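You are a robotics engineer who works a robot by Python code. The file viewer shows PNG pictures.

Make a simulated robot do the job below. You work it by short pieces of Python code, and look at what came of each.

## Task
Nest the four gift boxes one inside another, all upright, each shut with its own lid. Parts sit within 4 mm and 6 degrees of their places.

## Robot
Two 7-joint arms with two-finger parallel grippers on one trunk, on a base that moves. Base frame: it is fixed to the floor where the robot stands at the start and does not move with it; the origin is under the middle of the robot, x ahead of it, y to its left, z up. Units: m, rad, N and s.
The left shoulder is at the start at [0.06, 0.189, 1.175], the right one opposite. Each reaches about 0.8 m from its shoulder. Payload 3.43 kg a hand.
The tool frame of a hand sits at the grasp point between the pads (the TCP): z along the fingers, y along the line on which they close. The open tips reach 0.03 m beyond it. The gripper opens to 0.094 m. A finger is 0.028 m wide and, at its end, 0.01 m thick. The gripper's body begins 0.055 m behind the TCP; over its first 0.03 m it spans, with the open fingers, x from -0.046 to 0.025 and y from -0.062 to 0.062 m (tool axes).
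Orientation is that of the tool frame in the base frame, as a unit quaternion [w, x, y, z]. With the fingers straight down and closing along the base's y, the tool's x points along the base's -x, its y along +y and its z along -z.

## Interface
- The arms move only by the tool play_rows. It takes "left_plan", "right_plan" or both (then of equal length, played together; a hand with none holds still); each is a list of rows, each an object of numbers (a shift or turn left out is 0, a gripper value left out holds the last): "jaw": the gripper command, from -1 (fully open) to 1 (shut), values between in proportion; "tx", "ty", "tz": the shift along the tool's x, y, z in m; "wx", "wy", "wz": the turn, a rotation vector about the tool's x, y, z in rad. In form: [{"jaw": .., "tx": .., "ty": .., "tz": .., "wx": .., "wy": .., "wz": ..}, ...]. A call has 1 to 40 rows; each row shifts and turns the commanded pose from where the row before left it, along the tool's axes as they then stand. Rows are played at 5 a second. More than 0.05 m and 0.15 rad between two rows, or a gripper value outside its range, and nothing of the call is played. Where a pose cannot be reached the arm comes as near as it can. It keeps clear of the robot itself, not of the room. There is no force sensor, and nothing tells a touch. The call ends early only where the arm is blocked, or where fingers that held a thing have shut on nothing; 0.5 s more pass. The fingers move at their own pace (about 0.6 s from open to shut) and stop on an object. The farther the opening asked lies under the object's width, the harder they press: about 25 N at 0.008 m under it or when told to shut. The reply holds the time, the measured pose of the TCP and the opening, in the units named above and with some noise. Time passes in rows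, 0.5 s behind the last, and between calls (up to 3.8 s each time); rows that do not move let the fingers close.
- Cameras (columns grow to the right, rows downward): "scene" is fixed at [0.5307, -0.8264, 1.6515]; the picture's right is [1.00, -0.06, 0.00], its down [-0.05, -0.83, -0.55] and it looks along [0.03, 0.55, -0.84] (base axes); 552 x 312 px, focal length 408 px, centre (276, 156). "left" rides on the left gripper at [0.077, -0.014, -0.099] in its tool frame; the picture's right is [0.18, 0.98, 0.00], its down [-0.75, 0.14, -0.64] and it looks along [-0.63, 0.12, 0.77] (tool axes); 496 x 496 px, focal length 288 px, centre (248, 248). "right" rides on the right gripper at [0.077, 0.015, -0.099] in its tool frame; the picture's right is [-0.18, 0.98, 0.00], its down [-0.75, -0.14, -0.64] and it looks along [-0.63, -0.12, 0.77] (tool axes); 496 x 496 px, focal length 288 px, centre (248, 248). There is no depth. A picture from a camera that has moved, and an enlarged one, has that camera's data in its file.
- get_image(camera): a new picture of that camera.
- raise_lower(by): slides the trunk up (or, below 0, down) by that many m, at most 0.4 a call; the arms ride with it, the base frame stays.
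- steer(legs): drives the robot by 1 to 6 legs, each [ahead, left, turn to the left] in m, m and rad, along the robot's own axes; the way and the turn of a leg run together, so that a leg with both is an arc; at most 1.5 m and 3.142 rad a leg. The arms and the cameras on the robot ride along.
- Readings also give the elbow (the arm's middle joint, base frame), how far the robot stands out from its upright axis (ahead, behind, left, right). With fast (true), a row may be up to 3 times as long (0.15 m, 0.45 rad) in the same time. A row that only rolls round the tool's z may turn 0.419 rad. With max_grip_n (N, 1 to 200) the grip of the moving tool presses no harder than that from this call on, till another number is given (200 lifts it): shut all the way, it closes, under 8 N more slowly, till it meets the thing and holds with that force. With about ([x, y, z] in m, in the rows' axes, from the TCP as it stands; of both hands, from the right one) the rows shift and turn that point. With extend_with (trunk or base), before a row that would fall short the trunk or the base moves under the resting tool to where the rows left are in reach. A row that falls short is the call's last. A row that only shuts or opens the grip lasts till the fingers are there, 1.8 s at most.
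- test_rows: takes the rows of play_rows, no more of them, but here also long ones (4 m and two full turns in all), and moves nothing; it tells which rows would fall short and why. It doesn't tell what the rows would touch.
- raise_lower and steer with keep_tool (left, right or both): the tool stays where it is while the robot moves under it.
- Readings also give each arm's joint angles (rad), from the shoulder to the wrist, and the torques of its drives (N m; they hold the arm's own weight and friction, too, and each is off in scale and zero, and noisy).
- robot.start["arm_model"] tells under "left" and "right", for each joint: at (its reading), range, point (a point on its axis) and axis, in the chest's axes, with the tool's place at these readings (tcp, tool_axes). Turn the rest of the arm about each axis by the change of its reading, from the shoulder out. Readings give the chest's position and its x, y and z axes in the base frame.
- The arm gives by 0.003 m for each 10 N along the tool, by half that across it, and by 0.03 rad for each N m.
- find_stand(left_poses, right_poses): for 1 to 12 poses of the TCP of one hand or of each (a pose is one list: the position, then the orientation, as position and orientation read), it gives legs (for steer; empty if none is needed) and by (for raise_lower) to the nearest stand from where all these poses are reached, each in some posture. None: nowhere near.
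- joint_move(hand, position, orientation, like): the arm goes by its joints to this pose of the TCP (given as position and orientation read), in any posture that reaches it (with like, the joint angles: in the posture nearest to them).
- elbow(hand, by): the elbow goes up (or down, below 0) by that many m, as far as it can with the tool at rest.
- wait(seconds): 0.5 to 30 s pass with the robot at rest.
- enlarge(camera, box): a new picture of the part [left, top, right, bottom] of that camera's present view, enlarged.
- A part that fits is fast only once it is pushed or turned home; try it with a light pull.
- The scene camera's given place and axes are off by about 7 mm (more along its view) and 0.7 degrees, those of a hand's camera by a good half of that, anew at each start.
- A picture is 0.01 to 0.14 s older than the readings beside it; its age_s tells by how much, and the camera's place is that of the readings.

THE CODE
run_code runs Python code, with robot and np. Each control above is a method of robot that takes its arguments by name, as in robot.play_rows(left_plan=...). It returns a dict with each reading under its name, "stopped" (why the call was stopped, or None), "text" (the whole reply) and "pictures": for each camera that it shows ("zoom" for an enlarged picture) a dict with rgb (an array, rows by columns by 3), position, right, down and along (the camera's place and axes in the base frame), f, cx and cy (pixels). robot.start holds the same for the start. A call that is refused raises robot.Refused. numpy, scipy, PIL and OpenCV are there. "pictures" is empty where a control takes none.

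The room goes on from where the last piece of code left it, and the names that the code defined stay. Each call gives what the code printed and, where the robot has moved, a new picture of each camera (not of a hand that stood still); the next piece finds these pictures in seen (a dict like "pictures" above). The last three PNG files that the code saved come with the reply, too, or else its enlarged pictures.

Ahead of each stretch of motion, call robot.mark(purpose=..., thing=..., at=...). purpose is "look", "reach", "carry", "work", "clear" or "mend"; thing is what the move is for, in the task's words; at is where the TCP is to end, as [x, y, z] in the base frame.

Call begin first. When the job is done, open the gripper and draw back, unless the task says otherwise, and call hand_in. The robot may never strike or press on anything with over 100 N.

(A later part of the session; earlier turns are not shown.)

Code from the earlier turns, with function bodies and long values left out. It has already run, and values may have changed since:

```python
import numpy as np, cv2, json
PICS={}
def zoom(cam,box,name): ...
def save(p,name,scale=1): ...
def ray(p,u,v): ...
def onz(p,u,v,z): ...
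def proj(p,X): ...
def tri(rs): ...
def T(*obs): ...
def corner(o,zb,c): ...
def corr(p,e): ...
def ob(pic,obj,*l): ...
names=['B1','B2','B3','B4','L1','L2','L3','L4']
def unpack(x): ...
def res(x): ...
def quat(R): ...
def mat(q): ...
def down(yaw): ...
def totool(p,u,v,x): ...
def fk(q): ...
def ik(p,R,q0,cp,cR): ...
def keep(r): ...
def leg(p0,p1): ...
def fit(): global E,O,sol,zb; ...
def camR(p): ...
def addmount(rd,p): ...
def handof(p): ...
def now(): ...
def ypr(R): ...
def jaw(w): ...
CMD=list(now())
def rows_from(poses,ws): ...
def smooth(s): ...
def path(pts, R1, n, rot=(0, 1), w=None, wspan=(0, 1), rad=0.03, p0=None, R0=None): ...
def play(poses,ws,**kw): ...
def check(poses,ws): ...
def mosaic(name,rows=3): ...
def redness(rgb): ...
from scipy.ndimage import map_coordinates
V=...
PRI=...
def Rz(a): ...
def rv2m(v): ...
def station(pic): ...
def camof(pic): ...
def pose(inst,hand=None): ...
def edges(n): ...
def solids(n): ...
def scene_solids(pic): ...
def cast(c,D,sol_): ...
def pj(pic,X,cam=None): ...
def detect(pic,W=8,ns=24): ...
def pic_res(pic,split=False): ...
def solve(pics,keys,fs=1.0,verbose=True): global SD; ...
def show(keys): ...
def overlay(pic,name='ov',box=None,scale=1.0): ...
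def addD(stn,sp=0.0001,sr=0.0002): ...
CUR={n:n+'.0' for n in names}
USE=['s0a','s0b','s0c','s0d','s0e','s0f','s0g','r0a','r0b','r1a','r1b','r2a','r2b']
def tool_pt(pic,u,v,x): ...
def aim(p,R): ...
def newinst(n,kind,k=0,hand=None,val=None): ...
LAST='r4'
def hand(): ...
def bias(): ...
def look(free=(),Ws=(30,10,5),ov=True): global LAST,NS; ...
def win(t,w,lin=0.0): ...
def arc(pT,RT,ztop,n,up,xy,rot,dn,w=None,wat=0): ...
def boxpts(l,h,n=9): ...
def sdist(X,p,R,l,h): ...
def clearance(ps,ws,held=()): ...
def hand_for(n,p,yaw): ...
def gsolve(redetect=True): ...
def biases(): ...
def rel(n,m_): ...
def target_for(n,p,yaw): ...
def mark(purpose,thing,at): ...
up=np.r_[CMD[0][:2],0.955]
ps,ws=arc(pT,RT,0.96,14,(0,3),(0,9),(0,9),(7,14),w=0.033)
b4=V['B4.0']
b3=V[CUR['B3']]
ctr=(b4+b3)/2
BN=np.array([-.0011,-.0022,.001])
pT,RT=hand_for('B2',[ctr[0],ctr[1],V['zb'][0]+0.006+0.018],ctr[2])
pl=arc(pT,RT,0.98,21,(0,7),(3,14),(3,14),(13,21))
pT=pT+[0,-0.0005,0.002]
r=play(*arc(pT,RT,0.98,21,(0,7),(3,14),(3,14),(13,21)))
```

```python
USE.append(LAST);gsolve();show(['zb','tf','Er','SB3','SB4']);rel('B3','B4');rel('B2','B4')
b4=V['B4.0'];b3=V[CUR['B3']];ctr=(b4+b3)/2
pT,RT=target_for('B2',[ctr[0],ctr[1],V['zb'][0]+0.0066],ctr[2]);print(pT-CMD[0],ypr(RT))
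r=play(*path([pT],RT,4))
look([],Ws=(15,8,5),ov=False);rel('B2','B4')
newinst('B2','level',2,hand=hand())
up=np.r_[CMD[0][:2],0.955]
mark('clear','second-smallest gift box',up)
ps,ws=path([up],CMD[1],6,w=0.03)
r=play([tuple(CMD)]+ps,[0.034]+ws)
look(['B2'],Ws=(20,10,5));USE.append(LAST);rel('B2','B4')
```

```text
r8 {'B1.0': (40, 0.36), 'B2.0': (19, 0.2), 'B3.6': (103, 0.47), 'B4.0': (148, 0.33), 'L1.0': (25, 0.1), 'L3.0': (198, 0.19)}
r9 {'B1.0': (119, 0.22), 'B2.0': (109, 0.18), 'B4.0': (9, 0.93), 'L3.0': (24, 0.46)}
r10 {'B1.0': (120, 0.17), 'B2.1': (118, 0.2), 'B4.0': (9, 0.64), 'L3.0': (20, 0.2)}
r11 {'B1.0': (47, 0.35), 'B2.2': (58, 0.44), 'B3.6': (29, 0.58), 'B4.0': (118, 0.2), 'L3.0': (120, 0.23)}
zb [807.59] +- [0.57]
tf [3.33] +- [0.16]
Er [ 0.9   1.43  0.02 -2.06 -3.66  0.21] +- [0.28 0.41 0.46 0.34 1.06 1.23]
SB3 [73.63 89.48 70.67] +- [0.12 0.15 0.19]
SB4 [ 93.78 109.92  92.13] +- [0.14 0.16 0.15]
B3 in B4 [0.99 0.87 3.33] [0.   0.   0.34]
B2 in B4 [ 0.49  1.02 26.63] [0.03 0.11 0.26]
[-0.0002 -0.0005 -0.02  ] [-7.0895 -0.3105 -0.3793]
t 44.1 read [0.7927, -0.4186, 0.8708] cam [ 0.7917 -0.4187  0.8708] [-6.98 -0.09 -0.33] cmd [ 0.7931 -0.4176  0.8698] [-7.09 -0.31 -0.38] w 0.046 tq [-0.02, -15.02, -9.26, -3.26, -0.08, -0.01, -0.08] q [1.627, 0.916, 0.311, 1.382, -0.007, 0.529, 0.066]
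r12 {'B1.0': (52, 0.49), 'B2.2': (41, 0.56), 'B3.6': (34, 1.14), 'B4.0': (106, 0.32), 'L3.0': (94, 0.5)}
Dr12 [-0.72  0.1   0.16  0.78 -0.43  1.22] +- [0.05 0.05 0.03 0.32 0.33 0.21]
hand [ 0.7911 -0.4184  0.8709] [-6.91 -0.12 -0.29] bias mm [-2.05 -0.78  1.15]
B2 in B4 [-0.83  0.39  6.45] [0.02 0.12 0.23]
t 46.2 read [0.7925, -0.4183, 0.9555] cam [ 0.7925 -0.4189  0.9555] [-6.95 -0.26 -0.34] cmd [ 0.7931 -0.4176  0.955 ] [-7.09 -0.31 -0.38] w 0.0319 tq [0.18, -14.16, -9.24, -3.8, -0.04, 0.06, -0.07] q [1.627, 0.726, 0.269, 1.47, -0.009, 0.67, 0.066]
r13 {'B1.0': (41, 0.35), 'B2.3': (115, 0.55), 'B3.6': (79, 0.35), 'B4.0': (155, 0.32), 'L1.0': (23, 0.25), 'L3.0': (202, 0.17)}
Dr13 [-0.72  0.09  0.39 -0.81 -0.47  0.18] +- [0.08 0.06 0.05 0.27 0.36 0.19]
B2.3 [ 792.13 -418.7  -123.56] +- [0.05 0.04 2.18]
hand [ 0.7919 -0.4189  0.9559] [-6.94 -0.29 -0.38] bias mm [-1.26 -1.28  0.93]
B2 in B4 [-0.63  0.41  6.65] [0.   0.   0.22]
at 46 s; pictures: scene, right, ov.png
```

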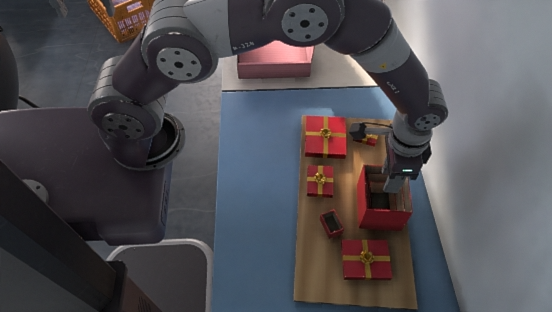

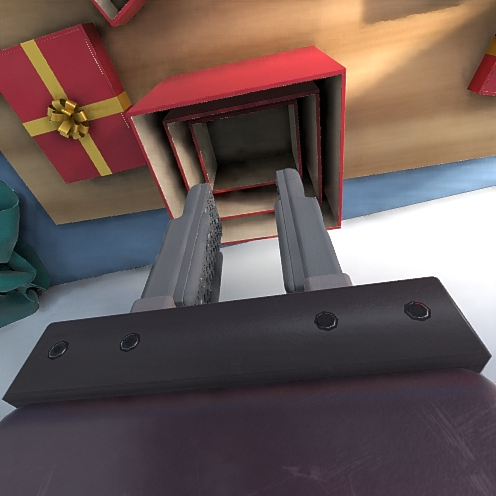

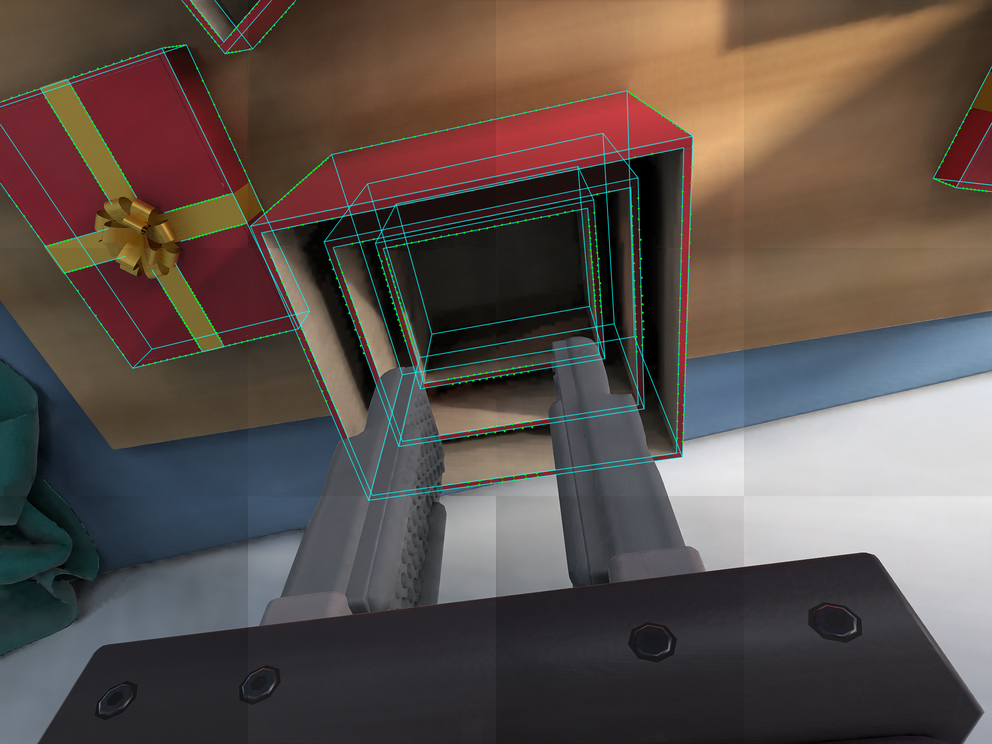

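```python
gsolve();show(['zb','tf','Er']);rel('B3','B4');rel('B2','B4');biases()
b1=V['B1.0'];zg=V['zb'][0]+V['SB1'][2]+0.0175
pT=np.array([b1[0]+.0012,b1[1]+.0008,zg]);RT=down(b1[2]+np.pi/2)
ps,ws=arc(pT,RT,0.955,19,(0,1),(0,11),(0,16),(8,19),w=0.0,wat=3)
check(ps,ws);clearance(ps,ws)
```

```text
r9 {'B1.0': (119, 0.21), 'B2.0': (109, 0.16), 'B4.0': (9, 0.98), 'L3.0': (24, 0.49)}
r10 {'B1.0': (120, 0.16), 'B2.1': (118, 0.2), 'B4.0': (9, 0.7), 'L3.0': (20, 0.21)}
r11 {'B1.0': (47, 0.39), 'B2.2': (57, 0.39), 'B3.6': (29, 0.85), 'B4.0': (118, 0.2), 'L3.0': (120, 0.27)}
r13 {'B1.0': (41, 0.35), 'B2.3': (115, 0.57), 'B3.6': (79, 0.32), 'B4.0': (156, 0.3), 'L1.0': (23, 0.12), 'L3.0': (202, 0.16)}
zb [807.49] +- [0.57]
tf [3.34] +- [0.11]
Er [ 0.88  1.38  0.02 -2.28 -3.75  0.17] +- [0.27 0.41 0.46 0.32 1.05 1.22]
B3 in B4 [1.   0.87 3.34] [0.   0.   0.36]
B2 in B4 [-0.64  0.41  6.69] [0.   0.   0.23]
r5 [ 0.8094 -0.3039  0.9123] [-0.78  0.43  0.69] [-4.4  2.1  1.1]
r6 [ 0.7931 -0.4206  0.907 ] [-1.34 -1.97  1.93] [ 1.9 -0.1 -4.3]
r7 [ 0.7943 -0.4187  0.8902] [-0.32 -1.22  3.51] [ 2.8 -3.   0.3]
r8 [ 0.7936 -0.4197  0.9549] [-1.01 -2.17 -0.1 ] [ 1.  -2.5  0.4]
r9 [ 0.6413 -0.5647  0.8646] [-1.05 -1.05 -0.6 ] [-0.7 -2.1  0.4]
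r10 [ 0.6412 -0.5646  0.8648] [-1.19 -0.99 -0.39] [-0.6 -1.   0.4]
r11 [ 0.7925 -0.418   0.8911] [-0.75 -0.86  1.24] [1.  1.4 1.9]
r13 [ 0.7919 -0.4189  0.9559] [-1.18 -1.28  0.9 ] [0.2 0.5 2.7]
max step 0.01633463756829003 0.15007311167716497
every row is in reach
finger-B4:36 finger-B4:31 finger-B4:27 finger-B4:25 finger-B4:25 finger-B4:25 finger-B4:26 finger-B4:31 finger-B4:38 finger-B4:44 finger-B4:47 finger-B4:49 finger-B4:44 finger-B1:33 finger-B1:19 finger-B1:7 finger-B1:4 finger-B1:4 finger-B1:4
at 46 s; pictures: scene
```

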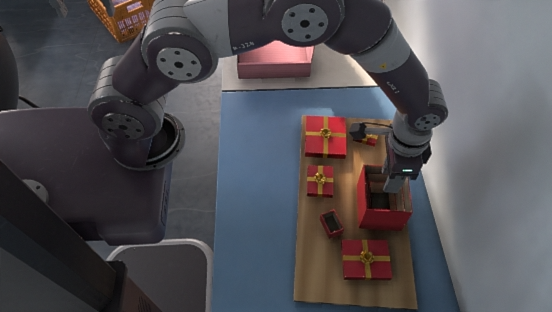

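```python
mark('reach','smallest gift box',pT)
ps,ws=arc(pT,RT,0.955,21,(0,1),(0,12),(0,17),(10,21),w=0.0,wat=3)
clearance(ps,ws)
r=play(ps,ws)
look();USE.append(LAST)
z=zoom('scene',[290,170,400,250],'s3a');save(z,'z')
```

```text
finger-B4:36 finger-B4:31 finger-B4:28 finger-B4:25 finger-B4:25 finger-B4:25 finger-B4:25 finger-B4:27 finger-B4:33 finger-B4:41 finger-B4:48 finger-B4:50 finger-B4:50 finger-B4:48 finger-B4:43 finger-B1:33 finger-B1:19 finger-B1:7 finger-B1:4 finger-B1:4 finger-B1:4
t 50.7 read [0.6793, -0.458, 0.8512] cam [ 0.6793 -0.4573  0.8508] [107.7   -0.05   0.08] cmd [ 0.6803 -0.459   0.8509] [107.86   0.    -0.  ] w 0.0 tq [0.36, -13.12, -7.16, -1.42, 0.01, -0.04, -0.09] q [1.765, 0.695, 0.545, 1.712, 0.014, 0.187, -2.093]
r14 {'B1.0': (70, 0.28), 'B4.0': (39, 0.35), 'L3.0': (75, 0.7)}
Dr14 [-0.59 -1.46 -0.49 -0.08 -0.1   0.35] +- [0.07 0.07 0.08 0.47 0.46 0.33]
hand [ 0.6787 -0.4588  0.8503] [107.72  -0.05   0.08] bias mm [-1.69  0.21 -0.56]
at 51 s; pictures: scene, right, ov.png, z.png
```

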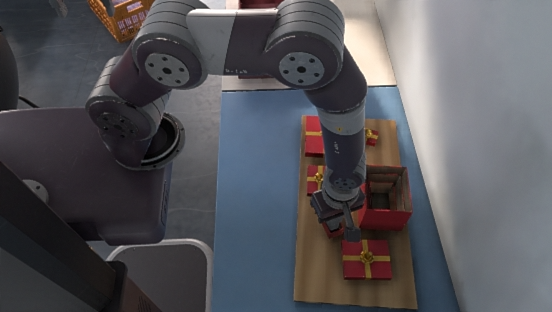

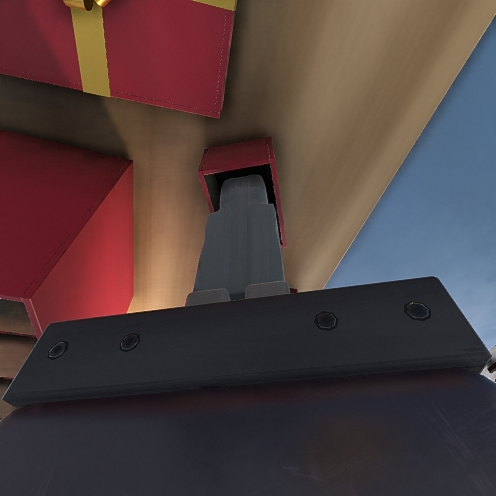

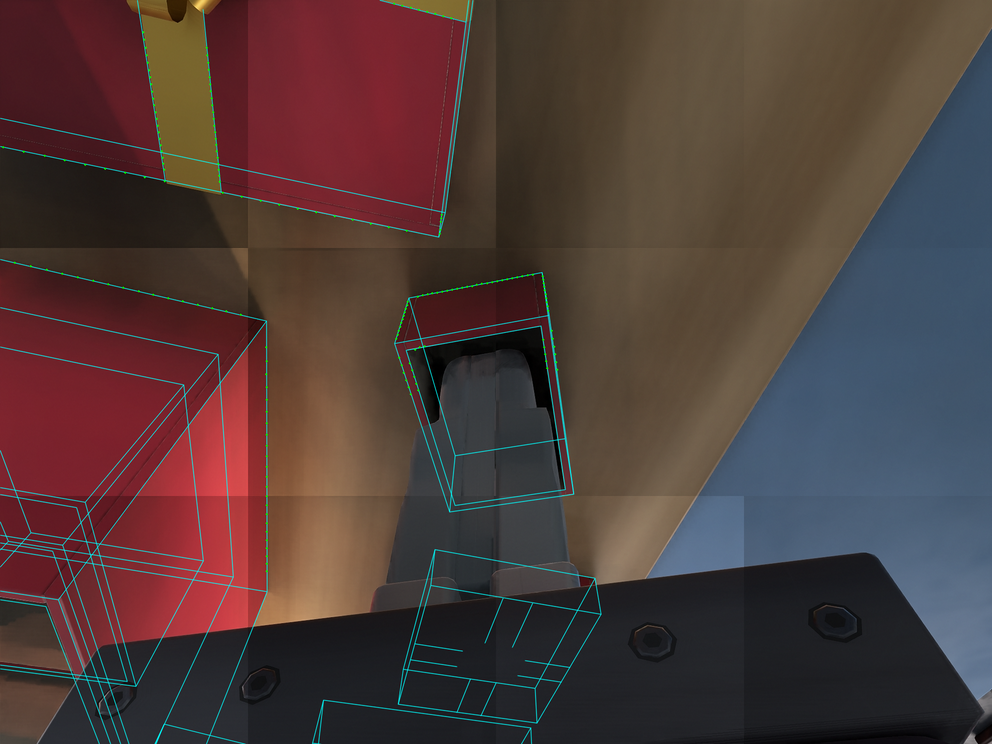

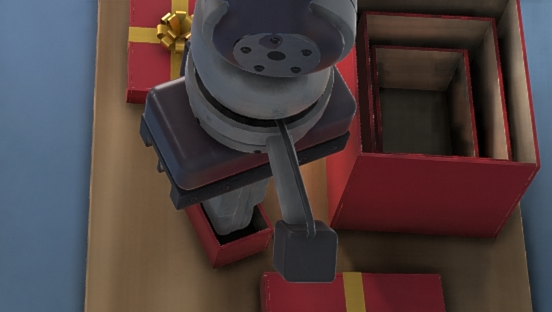

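```python
r=play([tuple(CMD)],[0.0148])
assert 0.008<r['right_grip_width']<0.0125
newinst('B1','hand',hand=hand());look(['B1'],ov=False);USE.append(LAST)
b4=V['B4.0'];b2=V[CUR['B2']];ctr=(b4+b2)/2
BN=np.array([-.0012,-.0003,.001])
pT,RT=hand_for('B1',[ctr[0],ctr[1],V['zb'][0]+0.010+0.018],ctr[2]);pT=pT-BN
print(pT,ypr(RT))
assert np.abs(ypr(RT)[1:]).max()<2
pl=arc(pT,RT,0.966,20,(0,7),(4,13),(4,13),(12,20))
assert 'every row' in check(*pl);clearance(*pl,held=['B1'])
mark('carry','smallest gift box',[ctr[0],ctr[1],0.861])
r=play(*pl)
newinst('B1','hand',hand=hand());PRI[CUR['B1']]=(V[CUR['B1']].copy(),np.array([.0005,.0005,.0005,.003,.003,.003]))
look(['B1'],Ws=(20,10,5));rel('B1','B4');rel('B1','B2')
```

```text
t 55.9 read [0.6792, -0.4577, 0.8513] cam [ 0.6792 -0.457   0.851 ] [107.7   -0.01   0.07] cmd [ 0.6803 -0.459   0.8509] [107.86   0.    -0.  ] w 0.0102 tq [0.27, -13.02, -7.6, -1.84, -0.02, 0.0, -0.11] q [1.765, 0.693, 0.545, 1.712, 0.01, 0.187, -2.089]
r15 {'B1.1': (54, 0.12), 'B4.0': (39, 0.35), 'L3.0': (77, 0.38)}
Dr15 [-1.29 -1.94  0.68 -0.19  0.1  -0.47] +- [0.1  0.09 0.17 0.47 0.48 0.36]
B1.1 [   -1.28     0.08   -42.73     2.81     7.06 -1567.16] +- [0.11 0.15 0.32 5.14 4.97 4.66]
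hand [ 0.6779 -0.459   0.8517] [107.67  -0.     0.06] bias mm [-2.41 -0.01  0.79]
[ 0.7938 -0.4177  0.8772] [82.6026 -0.212   0.3805]
max step 0.024504627603156737 0.0586604069161957
every row is in reach
body-B4:9 B1-L3:17 B1-L3:23 finger-B4:36 B1-B4:33 B1-B4:29 B1-B4:25 B1-B4:24 B1-B4:24 B1-B4:24 B1-B4:24 B1-B4:30 B1-B4:34 B1-B4:29 B1-B3:22 B1-B3:18 B1-B2:7 B1-B2:7 B1-B2:7 B1-B2:7
t 60.3 read [0.7922, -0.4179, 0.8785] cam [ 0.7937 -0.4179  0.8776] [82.63 -0.29  0.53] cmd [ 0.7938 -0.4177  0.8772] [82.6  -0.21  0.38] w 0.0102 tq [0.09, -15.87, -8.99, -2.81, -0.1, -0.07, -0.06] q [1.632, 0.881, 0.346, 1.363, 0.021, 0.545, -1.525]
r16 {'B1.2': (4, 0.38), 'B2.3': (47, 1.51), 'B3.6': (51, 1.07), 'B4.0': (103, 0.35), 'L2.0': (90, 0.17)}
Dr16 [-1.09 -0.52 -0.04 -0.26  0.11  0.61] +- [0.04 0.04 0.04 0.34 0.28 0.27]
B1.2 [   -1.31     0.11   -42.75     2.7      7.02 -1566.97] +- [0.25 0.18 0.45 2.97 2.95 2.96]
hand [ 0.7926 -0.4184  0.8776] [82.66 -0.29  0.52] bias mm [-1.2  -0.72  0.34]
B1 in B4 [-0.25 -0.14 27.32] [ 0.15 -0.06  0.18]
B1 in B2 [ 0.39 -0.55 20.63] [ 0.15 -0.07 -0.05]
at 60 s; pictures: scene, right, ov.png
```

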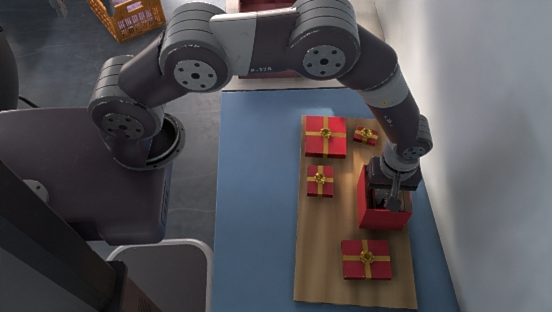

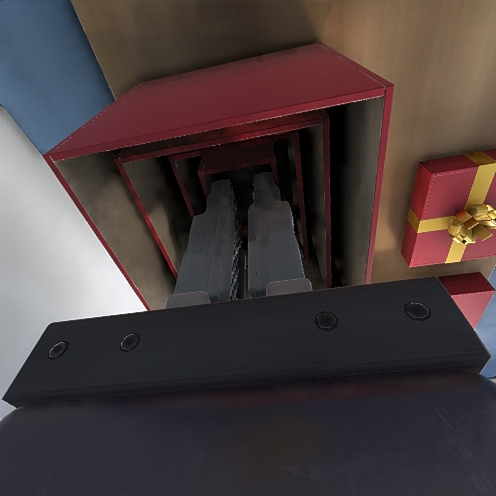

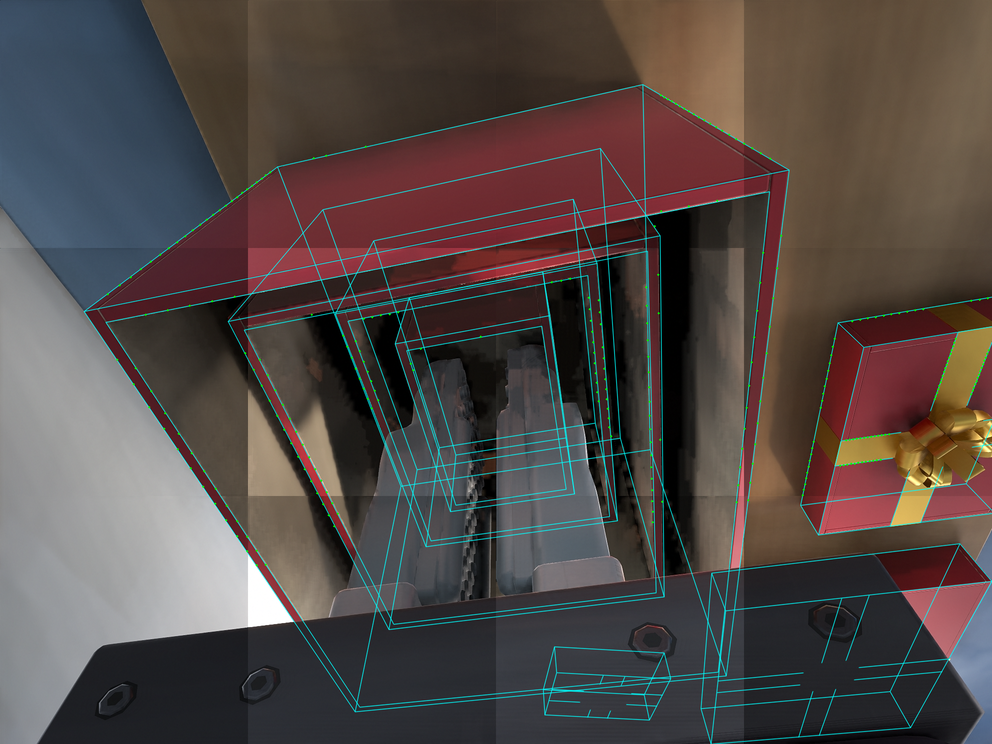

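```python
USE.append(LAST)
pT,RT=target_for('B1',[ctr[0],ctr[1],V['zb'][0]+0.0094],ctr[2]);print(pT-CMD[0],ypr(RT))
r=play(*path([pT],RT,4))
look([],Ws=(15,8,5),ov=False);rel('B1','B4')
newinst('B1','level',3,hand=hand())
up=np.r_[CMD[0][:2],0.948]
mark('clear','smallest gift box',up)
ps,ws=path([up],CMD[1],6,w=0.0)
r=play([tuple(CMD)]+ps,[0.0]+ws)
look(['B1'],Ws=(20,10,5));USE.append(LAST);rel('B1','B4')
im=PICS[LAST]['rgb'][200:800,600:1350].astype(float);save({'rgb':(255*(im/255)**0.6).astype(np.uint8)},'z')
```

```text
[ 0.      0.0005 -0.0179] [82.5339 -0.1291  0.2395]
t 61.4 read [0.7936, -0.4161, 0.8593] cam [ 0.7928 -0.4163  0.8601] [82.68 -0.3   0.58] cmd [ 0.7938 -0.4172  0.8593] [82.53 -0.13  0.24] w 0.0102 tq [0.34, -15.81, -8.76, -3.0, -0.04, -0.05, -0.06] q [1.628, 0.927, 0.353, 1.335, 0.021, 0.52, -1.524]
r17 {'B2.3': (47, 1.52), 'B3.6': (41, 1.43), 'B4.0': (84, 0.29), 'L2.0': (54, 0.29)}
Dr17 [-0.39 -0.36  0.18 -0.76 -0.79  0.16] +- [0.04 0.04 0.03 0.33 0.3  0.28]
hand [ 0.7924 -0.4167  0.8602] [82.69 -0.34  0.54] bias mm [-1.38  0.53  0.92]
B1 in B4 [-0.57  1.55  9.98] [ 0.17 -0.12  0.21]
t 63.7 read [0.7934, -0.4178, 0.9501] cam [ 0.7926 -0.419   0.9479] [82.7  -0.3   0.54] cmd [ 0.7938 -0.4172  0.948 ] [82.53 -0.13  0.24] w 0.0002 tq [-0.06, -15.45, -9.03, -3.28, -0.06, -0.05, -0.04] q [1.632, 0.724, 0.311, 1.433, 0.016, 0.668, -1.52]
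r18 {'B1.3': (109, 0.33), 'B2.3': (93, 0.76), 'B3.6': (99, 1.2), 'B4.0': (144, 0.61), 'L2.0': (154, 0.23), 'L4.0': (49, 0.35)}
Dr18 [-0.11  0.92  0.8  -0.4   0.38 -0.36] +- [0.06 0.07 0.06 0.36 0.33 0.24]
B1.3 [ 792.49 -417.65 -123.39] +- [0.04 0.06 2.61]
hand [ 0.7925 -0.4182  0.9487] [82.68 -0.27  0.52] bias mm [-1.3  -0.93  0.71]
B1 in B4 [-0.49  1.5  10.03] [0.   0.   0.24]
at 64 s; pictures: scene, right, ov.png, z.png
```

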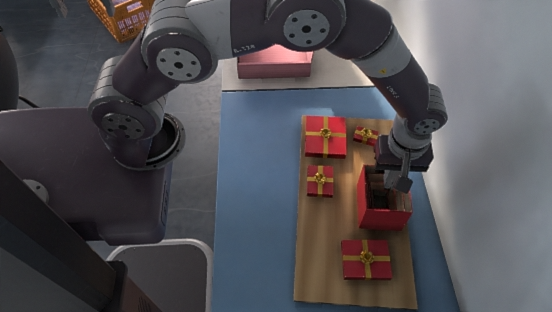

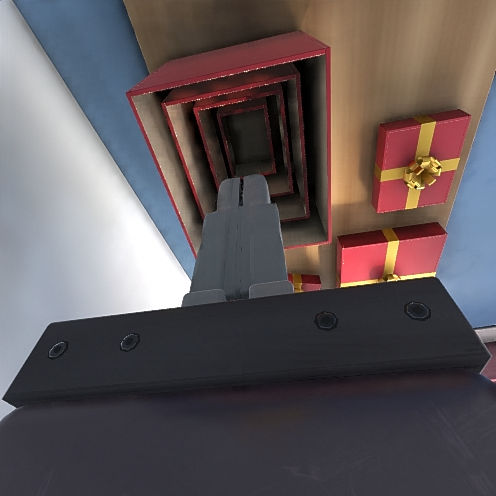

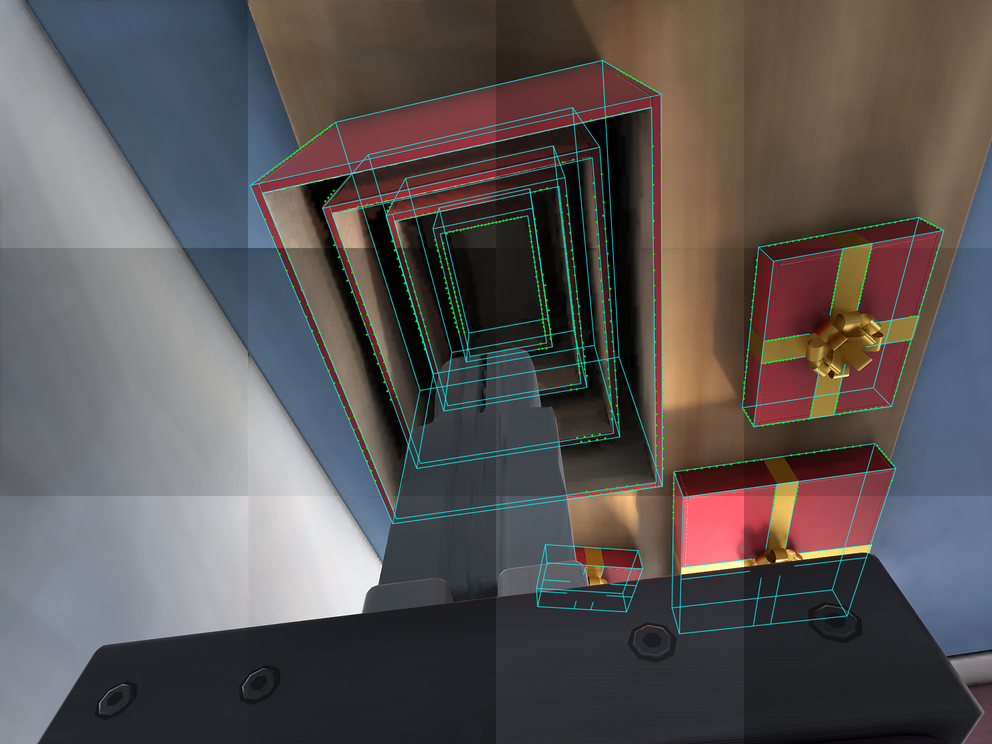

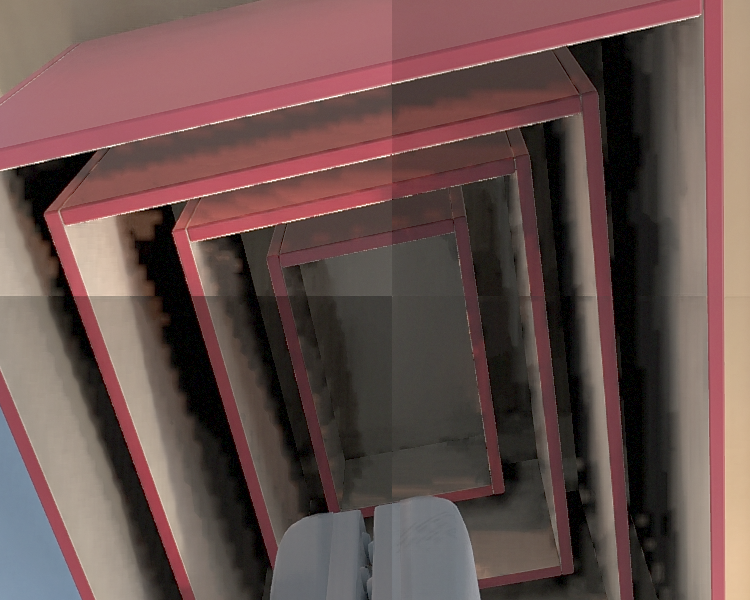

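```python
gsolve();show(['zb','tf','Er']+['S'+n for n in names]);rel('B3','B4');rel('B2','B4');rel('B1','B4');biases()
l1=V['L1.0'];zg=V['zb'][0]+V['SL1'][2]+0.032
pT=np.array([l1[0]+.0012,l1[1],zg]);RT=down(l1[2])
ps,ws=arc(pT,RT,0.95,14,(0,1),(0,10),(0,10),(6,14),w=0.045,wat=2)
assert 'every row' in check(ps,ws);clearance(ps,ws)
mark('reach','lid of the smallest box',pT)
r=play(ps,ws)
look();USE.append(LAST)
save({'rgb':PICS[LAST]['rgb'][450:1150,550:1450]},'z')
```

```text
r14 {'B1.0': (70, 0.27), 'B4.0': (39, 0.37), 'L3.0': (75, 0.63)}
r15 {'B1.1': (53, 0.12), 'B4.0': (39, 0.33), 'L3.0': (77, 0.21)}
r16 {'B1.2': (5, 0.23), 'B2.3': (47, 0.54), 'B3.6': (59, 0.68), 'B4.0': (102, 0.29), 'L2.0': (90, 0.15)}
r18 {'B1.3': (110, 0.3), 'B2.3': (91, 0.47), 'B3.6': (99, 0.27), 'B4.0': (144, 0.39), 'L2.0': (154, 0.21), 'L4.0': (49, 0.18)}
zb [807.66] +- [0.52]
tf [3.17] +- [0.06]
Er [ 1.16  1.33  0.04 -2.24 -3.33 -0.01] +- [0.21 0.33 0.43 0.27 0.91 1.05]
SB1 [33.8  49.82 25.85] +- [0.05 0.08 0.05]
SB2 [53.94 69.86 47.8 ] +- [0.07 0.09 0.11]
SB3 [73.84 89.83 69.96] +- [0.1  0.11 0.12]
SB4 [ 93.73 109.76  91.99] +- [0.12 0.13 0.12]
SL1 [39.74 55.79 14.58] +- [0.14 0.14 0.17]
SL2 [59.68 75.94 16.52] +- [0.1  0.11 0.07]
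SL3 [79.76 95.84 18.45] +- [0.11 0.12 0.07]
SL4 [ 99.93 115.74  20.45] +- [0.14 0.17 0.1 ]
B3 in B4 [1.33 0.78 3.17] [0.   0.   0.34]
B2 in B4 [-0.48  0.41  6.35] [0.   0.   0.33]
B1 in B4 [-0.39  1.65  9.52] [0.   0.   0.22]
r5 [ 0.8096 -0.3037  0.9122] [-0.5   0.69  0.65] [-4.3  2.   1.1]
r6 [ 0.7931 -0.4206  0.9069] [-1.37 -1.95  1.84] [ 1.9 -0.1 -4.2]
r7 [ 0.7943 -0.4187  0.8902] [-0.35 -1.2   3.44] [ 2.9 -3.   0.4]
r8 [ 0.7936 -0.4197  0.9548] [-1.03 -2.18 -0.23] [ 1.1 -2.4  0.4]
r9 [ 0.6414 -0.5645  0.8647] [-0.95 -0.91 -0.52] [-0.7 -2.1  0.4]
r10 [ 0.6413 -0.5645  0.8649] [-1.09 -0.84 -0.3 ] [-0.6 -1.   0.4]
r11 [ 0.7925 -0.4179  0.891 ] [-0.77 -0.84  1.15] [0.9 1.4 2. ]
r13 [ 0.7919 -0.4189  0.9558] [-1.19 -1.28  0.77] [0.2 0.5 2.7]
r14 [ 0.6791 -0.4582  0.8504] [-1.26  0.74 -0.42] [ 1.4 -0.9 -2.4]
r15 [ 0.6785 -0.4584  0.8515] [-1.89  0.63  0.63] [ 1.1 -0.1 -3.2]
r16 [ 0.7929 -0.418   0.8776] [-0.85 -0.34  0.35] [ 2.6 -1.4  0.8]
r18 [ 0.7929 -0.4178  0.9487] [-0.87 -0.57  0.65] [ 5.1 -2.5  2.6]
max step 0.028870859670462285 0.03247919415261279
every row is in reach
finger-B4:37 finger-B4:23 finger-B4:20 finger-B4:20 finger-B4:23 finger-B4:44 finger-B4:69 finger-L1:67 finger-L1:52 finger-L1:34 finger-L1:18 finger-L1:6 finger-L1:6 finger-L1:2
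t 66.8 read [0.8004, -0.2202, 0.8552] cam [ 0.7994 -0.2221  0.8548] [66.84  0.11 -0.16] cmd [ 0.7995 -0.2222  0.8542] [66.92  0.   -0.  ] w 0.0454 tq [0.2, -16.93, -9.09, -3.47, -0.05, -0.03, -0.08] q [1.218, 1.052, 0.286, 1.152, -0.002, 0.651, -0.817]
r19 {'L1.0': (50, 0.42), 'L4.0': (118, 0.58)}
Dr19 [-0.09  0.76  1.05  0.26  0.22 -0.44] +- [0.08 0.07 0.08 0.46 0.48 0.35]
hand [ 0.7993 -0.2214  0.8559] [66.81  0.13 -0.15] bias mm [-0.18  0.88  1.64]
at 67 s; pictures: scene, right, ov.png, z.png
```

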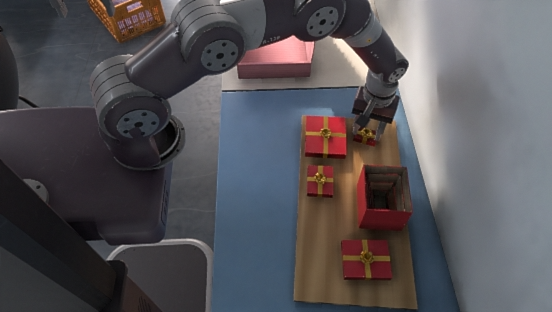

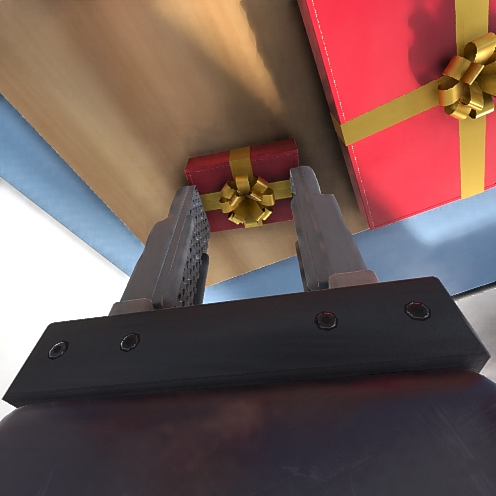

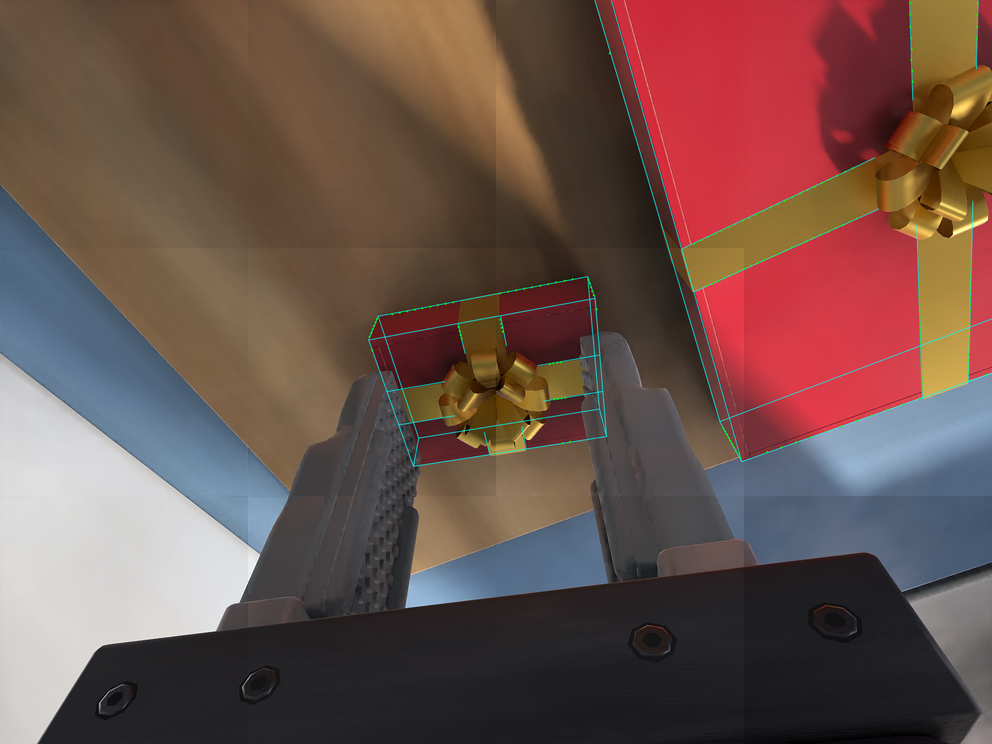

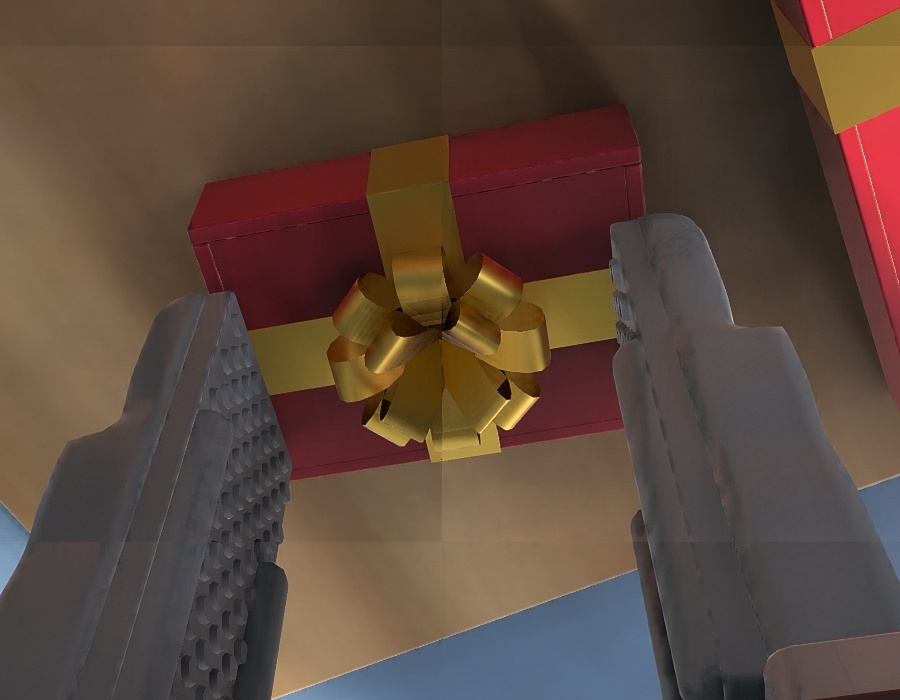

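```python
gsolve();l1=V['L1.0'];show(['L1.0','SL1'])
zg=V['zb'][0]+V['SL1'][2]+0.031
pT,RT=aim([l1[0],l1[1],zg],down(l1[2]));print(pT-CMD[0])
r=play([(pT,RT),(pT,RT)],[0.036,0.0],max_grip_n=15)
newinst('L1','hand',hand=now());look(['L1'])
print(pose(CUR['L1'],hand()))
save({'rgb':PICS[LAST]['rgb'][450:1150,550:1450]},'z')
```

```text
r15 {'B1.1': (53, 0.12), 'B4.0': (39, 0.34), 'L3.0': (77, 0.19)}
r16 {'B1.2': (4, 0.46), 'B2.3': (49, 0.56), 'B3.6': (58, 0.62), 'B4.0': (103, 0.3), 'L2.0': (90, 0.16)}
r18 {'B1.3': (110, 0.3), 'B2.3': (92, 0.52), 'B3.6': (100, 0.28), 'B4.0': (144, 0.39), 'L2.0': (154, 0.2), 'L4.0': (49, 0.17)}
r19 {'L1.0': (50, 0.21), 'L4.0': (118, 0.3)}
L1.0 [ 798.34 -222.29 1169.22] +- [0.35 0.32 2.17]
SL1 [39.73 55.78 14.63] +- [0.13 0.11 0.14]
[-0.001  -0.0009 -0.0026]
t 68.1 read [0.7987, -0.2215, 0.8526] cam [ 0.7969 -0.2227  0.853 ] [66.82 -0.19  0.17] cmd [ 0.7985 -0.2231  0.8516] [67.09 -0.12  0.15] w 0.0237 tq [0.33, -16.06, -9.14, -3.18, 0.01, 0.08, -0.09] q [1.22, 1.047, 0.295, 1.162, 0.003, 0.63, -0.824]
r20 {'L1.1': (50, 0.2), 'L4.0': (113, 0.29)}
Dr20 [ 1.27 -0.08 -0.48  0.12 -0.12  0.12] +- [0.1  0.08 0.14 0.47 0.49 0.41]
L1.1 [  0.07   0.38 -44.54  -2.35   6.24  17.01] +- [ 0.13  0.13  0.32  8.27 20.1   3.7 ]
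hand [ 0.7982 -0.2227  0.8526] [66.82 -0.2   0.18] bias mm [-0.3   0.39  0.93]
(array([ 0.798 , -0.2224,  0.808 ]), array([[ 0.3779, -0.9258, -0.0032],
       [ 0.9259,  0.3779,  0.0035],
       [-0.0021, -0.0043,  1.    ]]))
at 68 s; pictures: scene, right, ov.png, z.png
```

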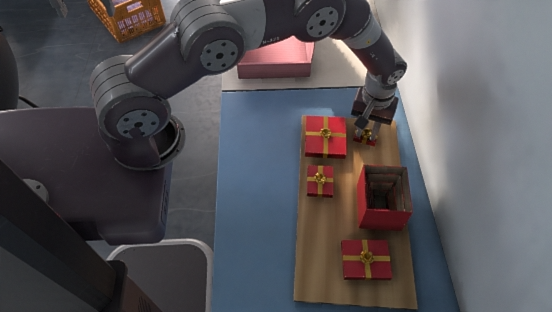

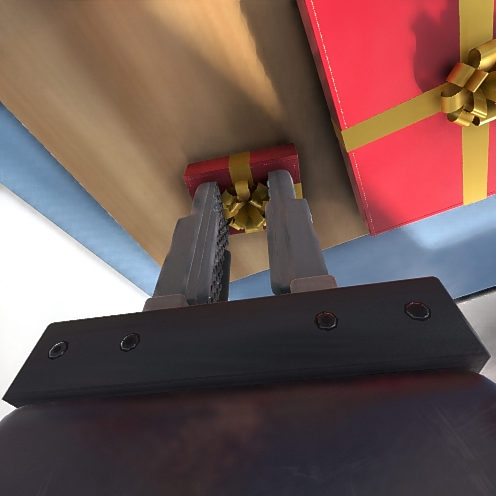

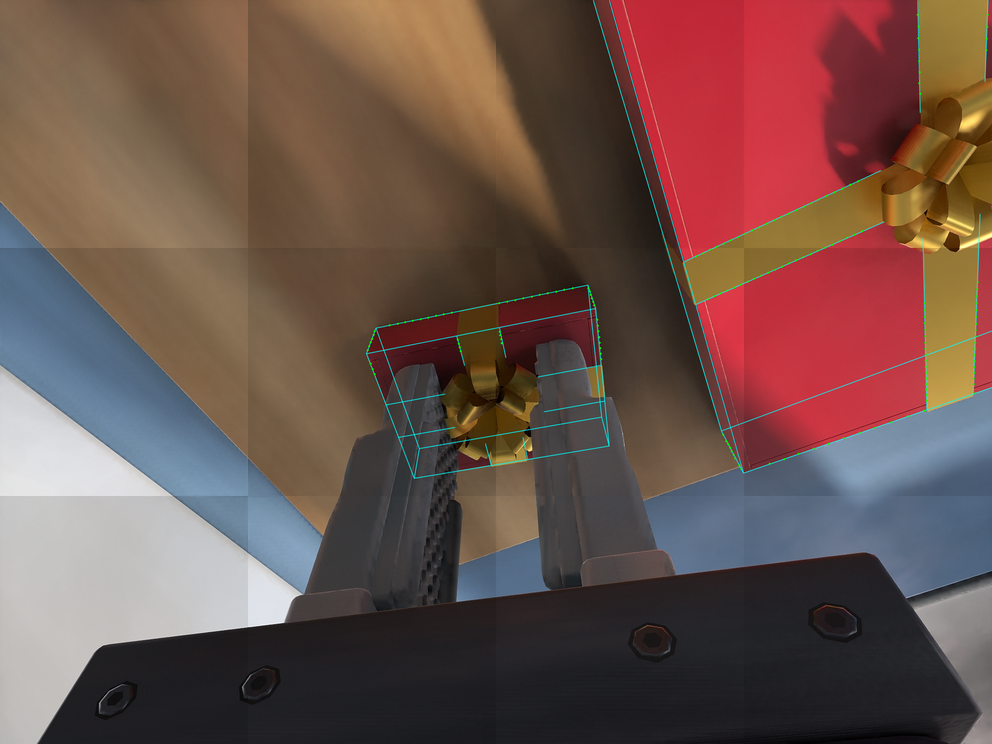

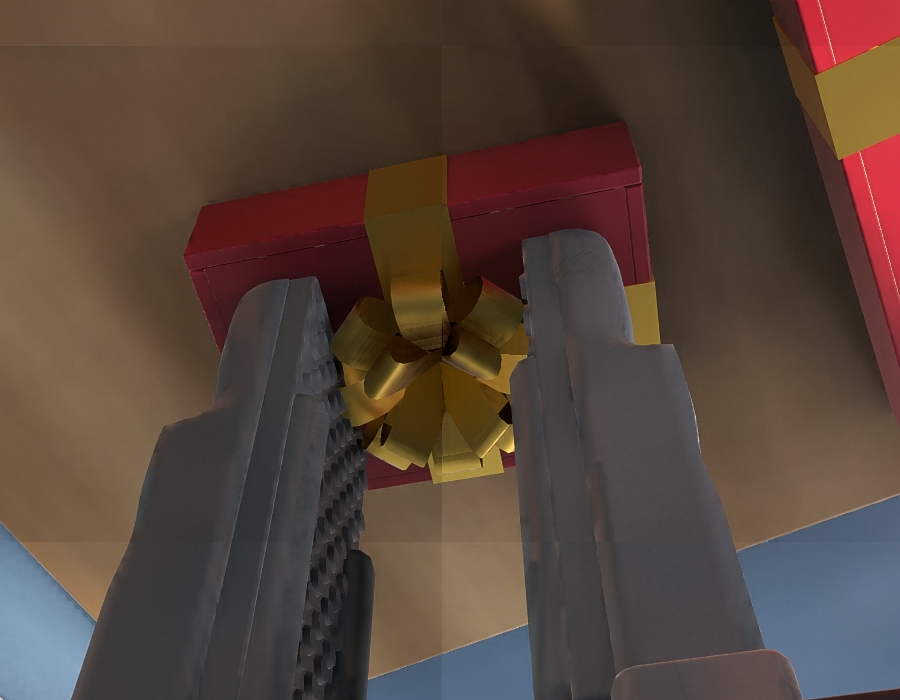

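```python
_detect=detect
def detect(pic,W=8,ns=24):
    out=_detect(pic,W,ns);p=PICS[pic]
    if W>6 or pic[0]!='r': return out
    cam=camof(pic);c,R,hand_=cam;S=scene_solids(pic)
    if 'lum' not in p: p['lum']=np.log(cv2.GaussianBlur(p['rgb'][...,0].astype(np.float32),(0,0),0.8)+10)
    H,Wd=p['lum'].shape
    for inst in p['insts']:
        po,Ro=pose(inst,hand_);El=edges(inst[:2]);Ed=El@Ro.T+po;rec=[];per=len(Ed)//4
        for ei in range(0,len(Ed),per):
            A,B=Ed[ei]
            if min((A-c)@R[:,2],(B-c)@R[:,2])<0.01: continue
            ab=pj(pic,np.array([A,B]),cam);Lp=np.linalg.norm(ab[1]-ab[0]);k=int(min(ns,Lp/8))
            if k<2: continue
            X=A+np.outer((np.arange(k)+.5)/k*.9+.05,B-A);uv=pj(pic,X,cam);d=(ab[1]-ab[0])/Lp;nn=np.array([-d[1],d[0]])
            ok=(uv[:,0]>8)&(uv[:,0]<Wd-8)&(uv[:,1]>8)&(uv[:,1]<H-8)&(np.abs((uv+248)%496-248).min(1)>7)
            def D(uv): return np.c_[(uv-[p['cx'],p['cy']])/p['f'],np.ones(len(uv))]@R.T
            t0,_=cast(c,D(uv),S);_,c1=cast(c,D(uv+5*nn),S);_,c0=cast(c,D(uv-5*nn),S)
            ok&=(t0>(X-c)@R[:,2]-.0006)&(c0==1)&(c1==1)
            for j in np.where(ok)[0]:
                s=np.arange(-6,6.01,0.5)
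                v=np.mean([map_coordinates(p['lum'],(uv[j]+d*e+np.outer(s,nn)-.5).T[::-1],order=1) for e in (-3,-1,1,3)],0)
                g=np.abs(v[4:]-v[:-4]);ss=s[2:-2];i=int(np.argmax(g))
                if g[i]<0.06 or i<2 or i>len(g)-3: continue
                wt=np.maximum(g[i-2:i+3]-g[i]*.5,0);rec.append([ei,*(uv[j]+nn*(ss[i-2:i+3]*wt).sum()/wt.sum()),(-1)**j])
        if len(rec)>=4: p['det'][inst]=np.vstack([p['det'].get(inst,np.zeros((0,4))),rec])
    return {k:len(v) for k,v in p['det'].items()}
def grabbed(n):
    # lid still lies flat on the board: fix its pose in the hand from that
    newinst(n,'level',0,hand=hand());PICS[LAST]['insts']=list(CUR.values())
    for W in (10,5): detect(LAST,W);solve([LAST],['D'+LAST,CUR[n]],verbose=W==5)
    USE.append(LAST)
    newinst(n,'hand',hand=hand());show([CUR[n]])
def held(n,sp=0.001,sr=0.01):
    newinst(n,'hand',hand=hand());PRI[CUR[n]]=(V[CUR[n]].copy(),np.array([sp,sp,sp/2,sr,sr,0.05]))
grabbed('L1')
b1=V[CUR['B1']];rim=pose(CUR['B1'])[0][2]+V['SB1'][2]
BN=np.array([-.0012,-.0016,.001])
pT,RT=hand_for('L1',[b1[0],b1[1],rim+0.022],b1[2]);pT=pT-BN
print(pT,ypr(RT))
pl=arc(pT,RT,0.966,21,(0,8),(3,15),(3,15),(14,21))
assert 'every row' in check(*pl);clearance(*pl,held=['L1'])
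mark('carry','lid of the smallest box',[b1[0],b1[1],rim+0.033])
r=play(*pl)
held('L1');look(['L1'],Ws=(20,10,5));rel('L1','B1')
def crop(box=(500,350,1500,1150),g=0.6,name='z'):
    im=PICS[LAST]['rgb'][box[1]:box[3],box[0]:box[2]].astype(float);save({'rgb':(255*(im/255)**g).astype(np.uint8)},name)
crop()
```

```text
r20 {'L1.2': (66, 0.52), 'L4.0': (134, 0.24)}
L1.3 [  0.28   0.35 -45.02   1.78   4.2   17.09] +- [0.]
[ 0.7933 -0.4158  0.909 ] [-8.0463 -0.2239 -0.1346]
max step 0.024214301313153223 0.1305341928508575
every row is in reach
L1-L4:20 L1-L4:20 L1-L4:21 L1-L4:32 L1-L4:50 L1-L4:69 L1-B4:60 L1-B4:41 L1-B4:24 L1-B4:21 L1-B4:21 L1-B4:21 L1-B4:21 L1-B4:24 L1-B4:27 L1-B4:24 L1-B4:22 L1-B3:14 L1-B3:12 L1-B2:6 L1-B2:3
t 72.6 read [0.7929, -0.4155, 0.9102] cam [ 0.7944 -0.4164  0.9089] [-7.94 -0.32  0.09] cmd [ 0.7933 -0.4158  0.909 ] [-8.05 -0.22 -0.13] w 0.0237 tq [-0.01, -15.92, -8.92, -3.03, -0.02, -0.07, -0.08] q [1.625, 0.833, 0.284, 1.428, 0.005, 0.59, 0.079]
r21 {'B1.3': (38, 1.69), 'B2.3': (27, 0.51), 'B3.6': (103, 0.55), 'B4.0': (173, 0.33), 'L1.4': (48, 0.26), 'L3.0': (150, 0.35)}
Dr21 [-0.63 -0.03  0.65  0.79 -0.07 -1.31] +- [0.05 0.05 0.04 0.29 0.32 0.23]
L1.4 [  0.1    0.34 -45.09   3.05   6.4   16.36] +- [0.13 0.16 0.3  7.94 4.72 3.85]
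hand [ 0.7937 -0.4165  0.9095] [-8.01 -0.32  0.13] bias mm [ 0.46 -0.67  0.49]
L1 in B1 [ 1.39  1.35 47.28] [ 0.35  0.06 -0.01]
at 73 s; pictures: scene, right, ov.png, z.png
```

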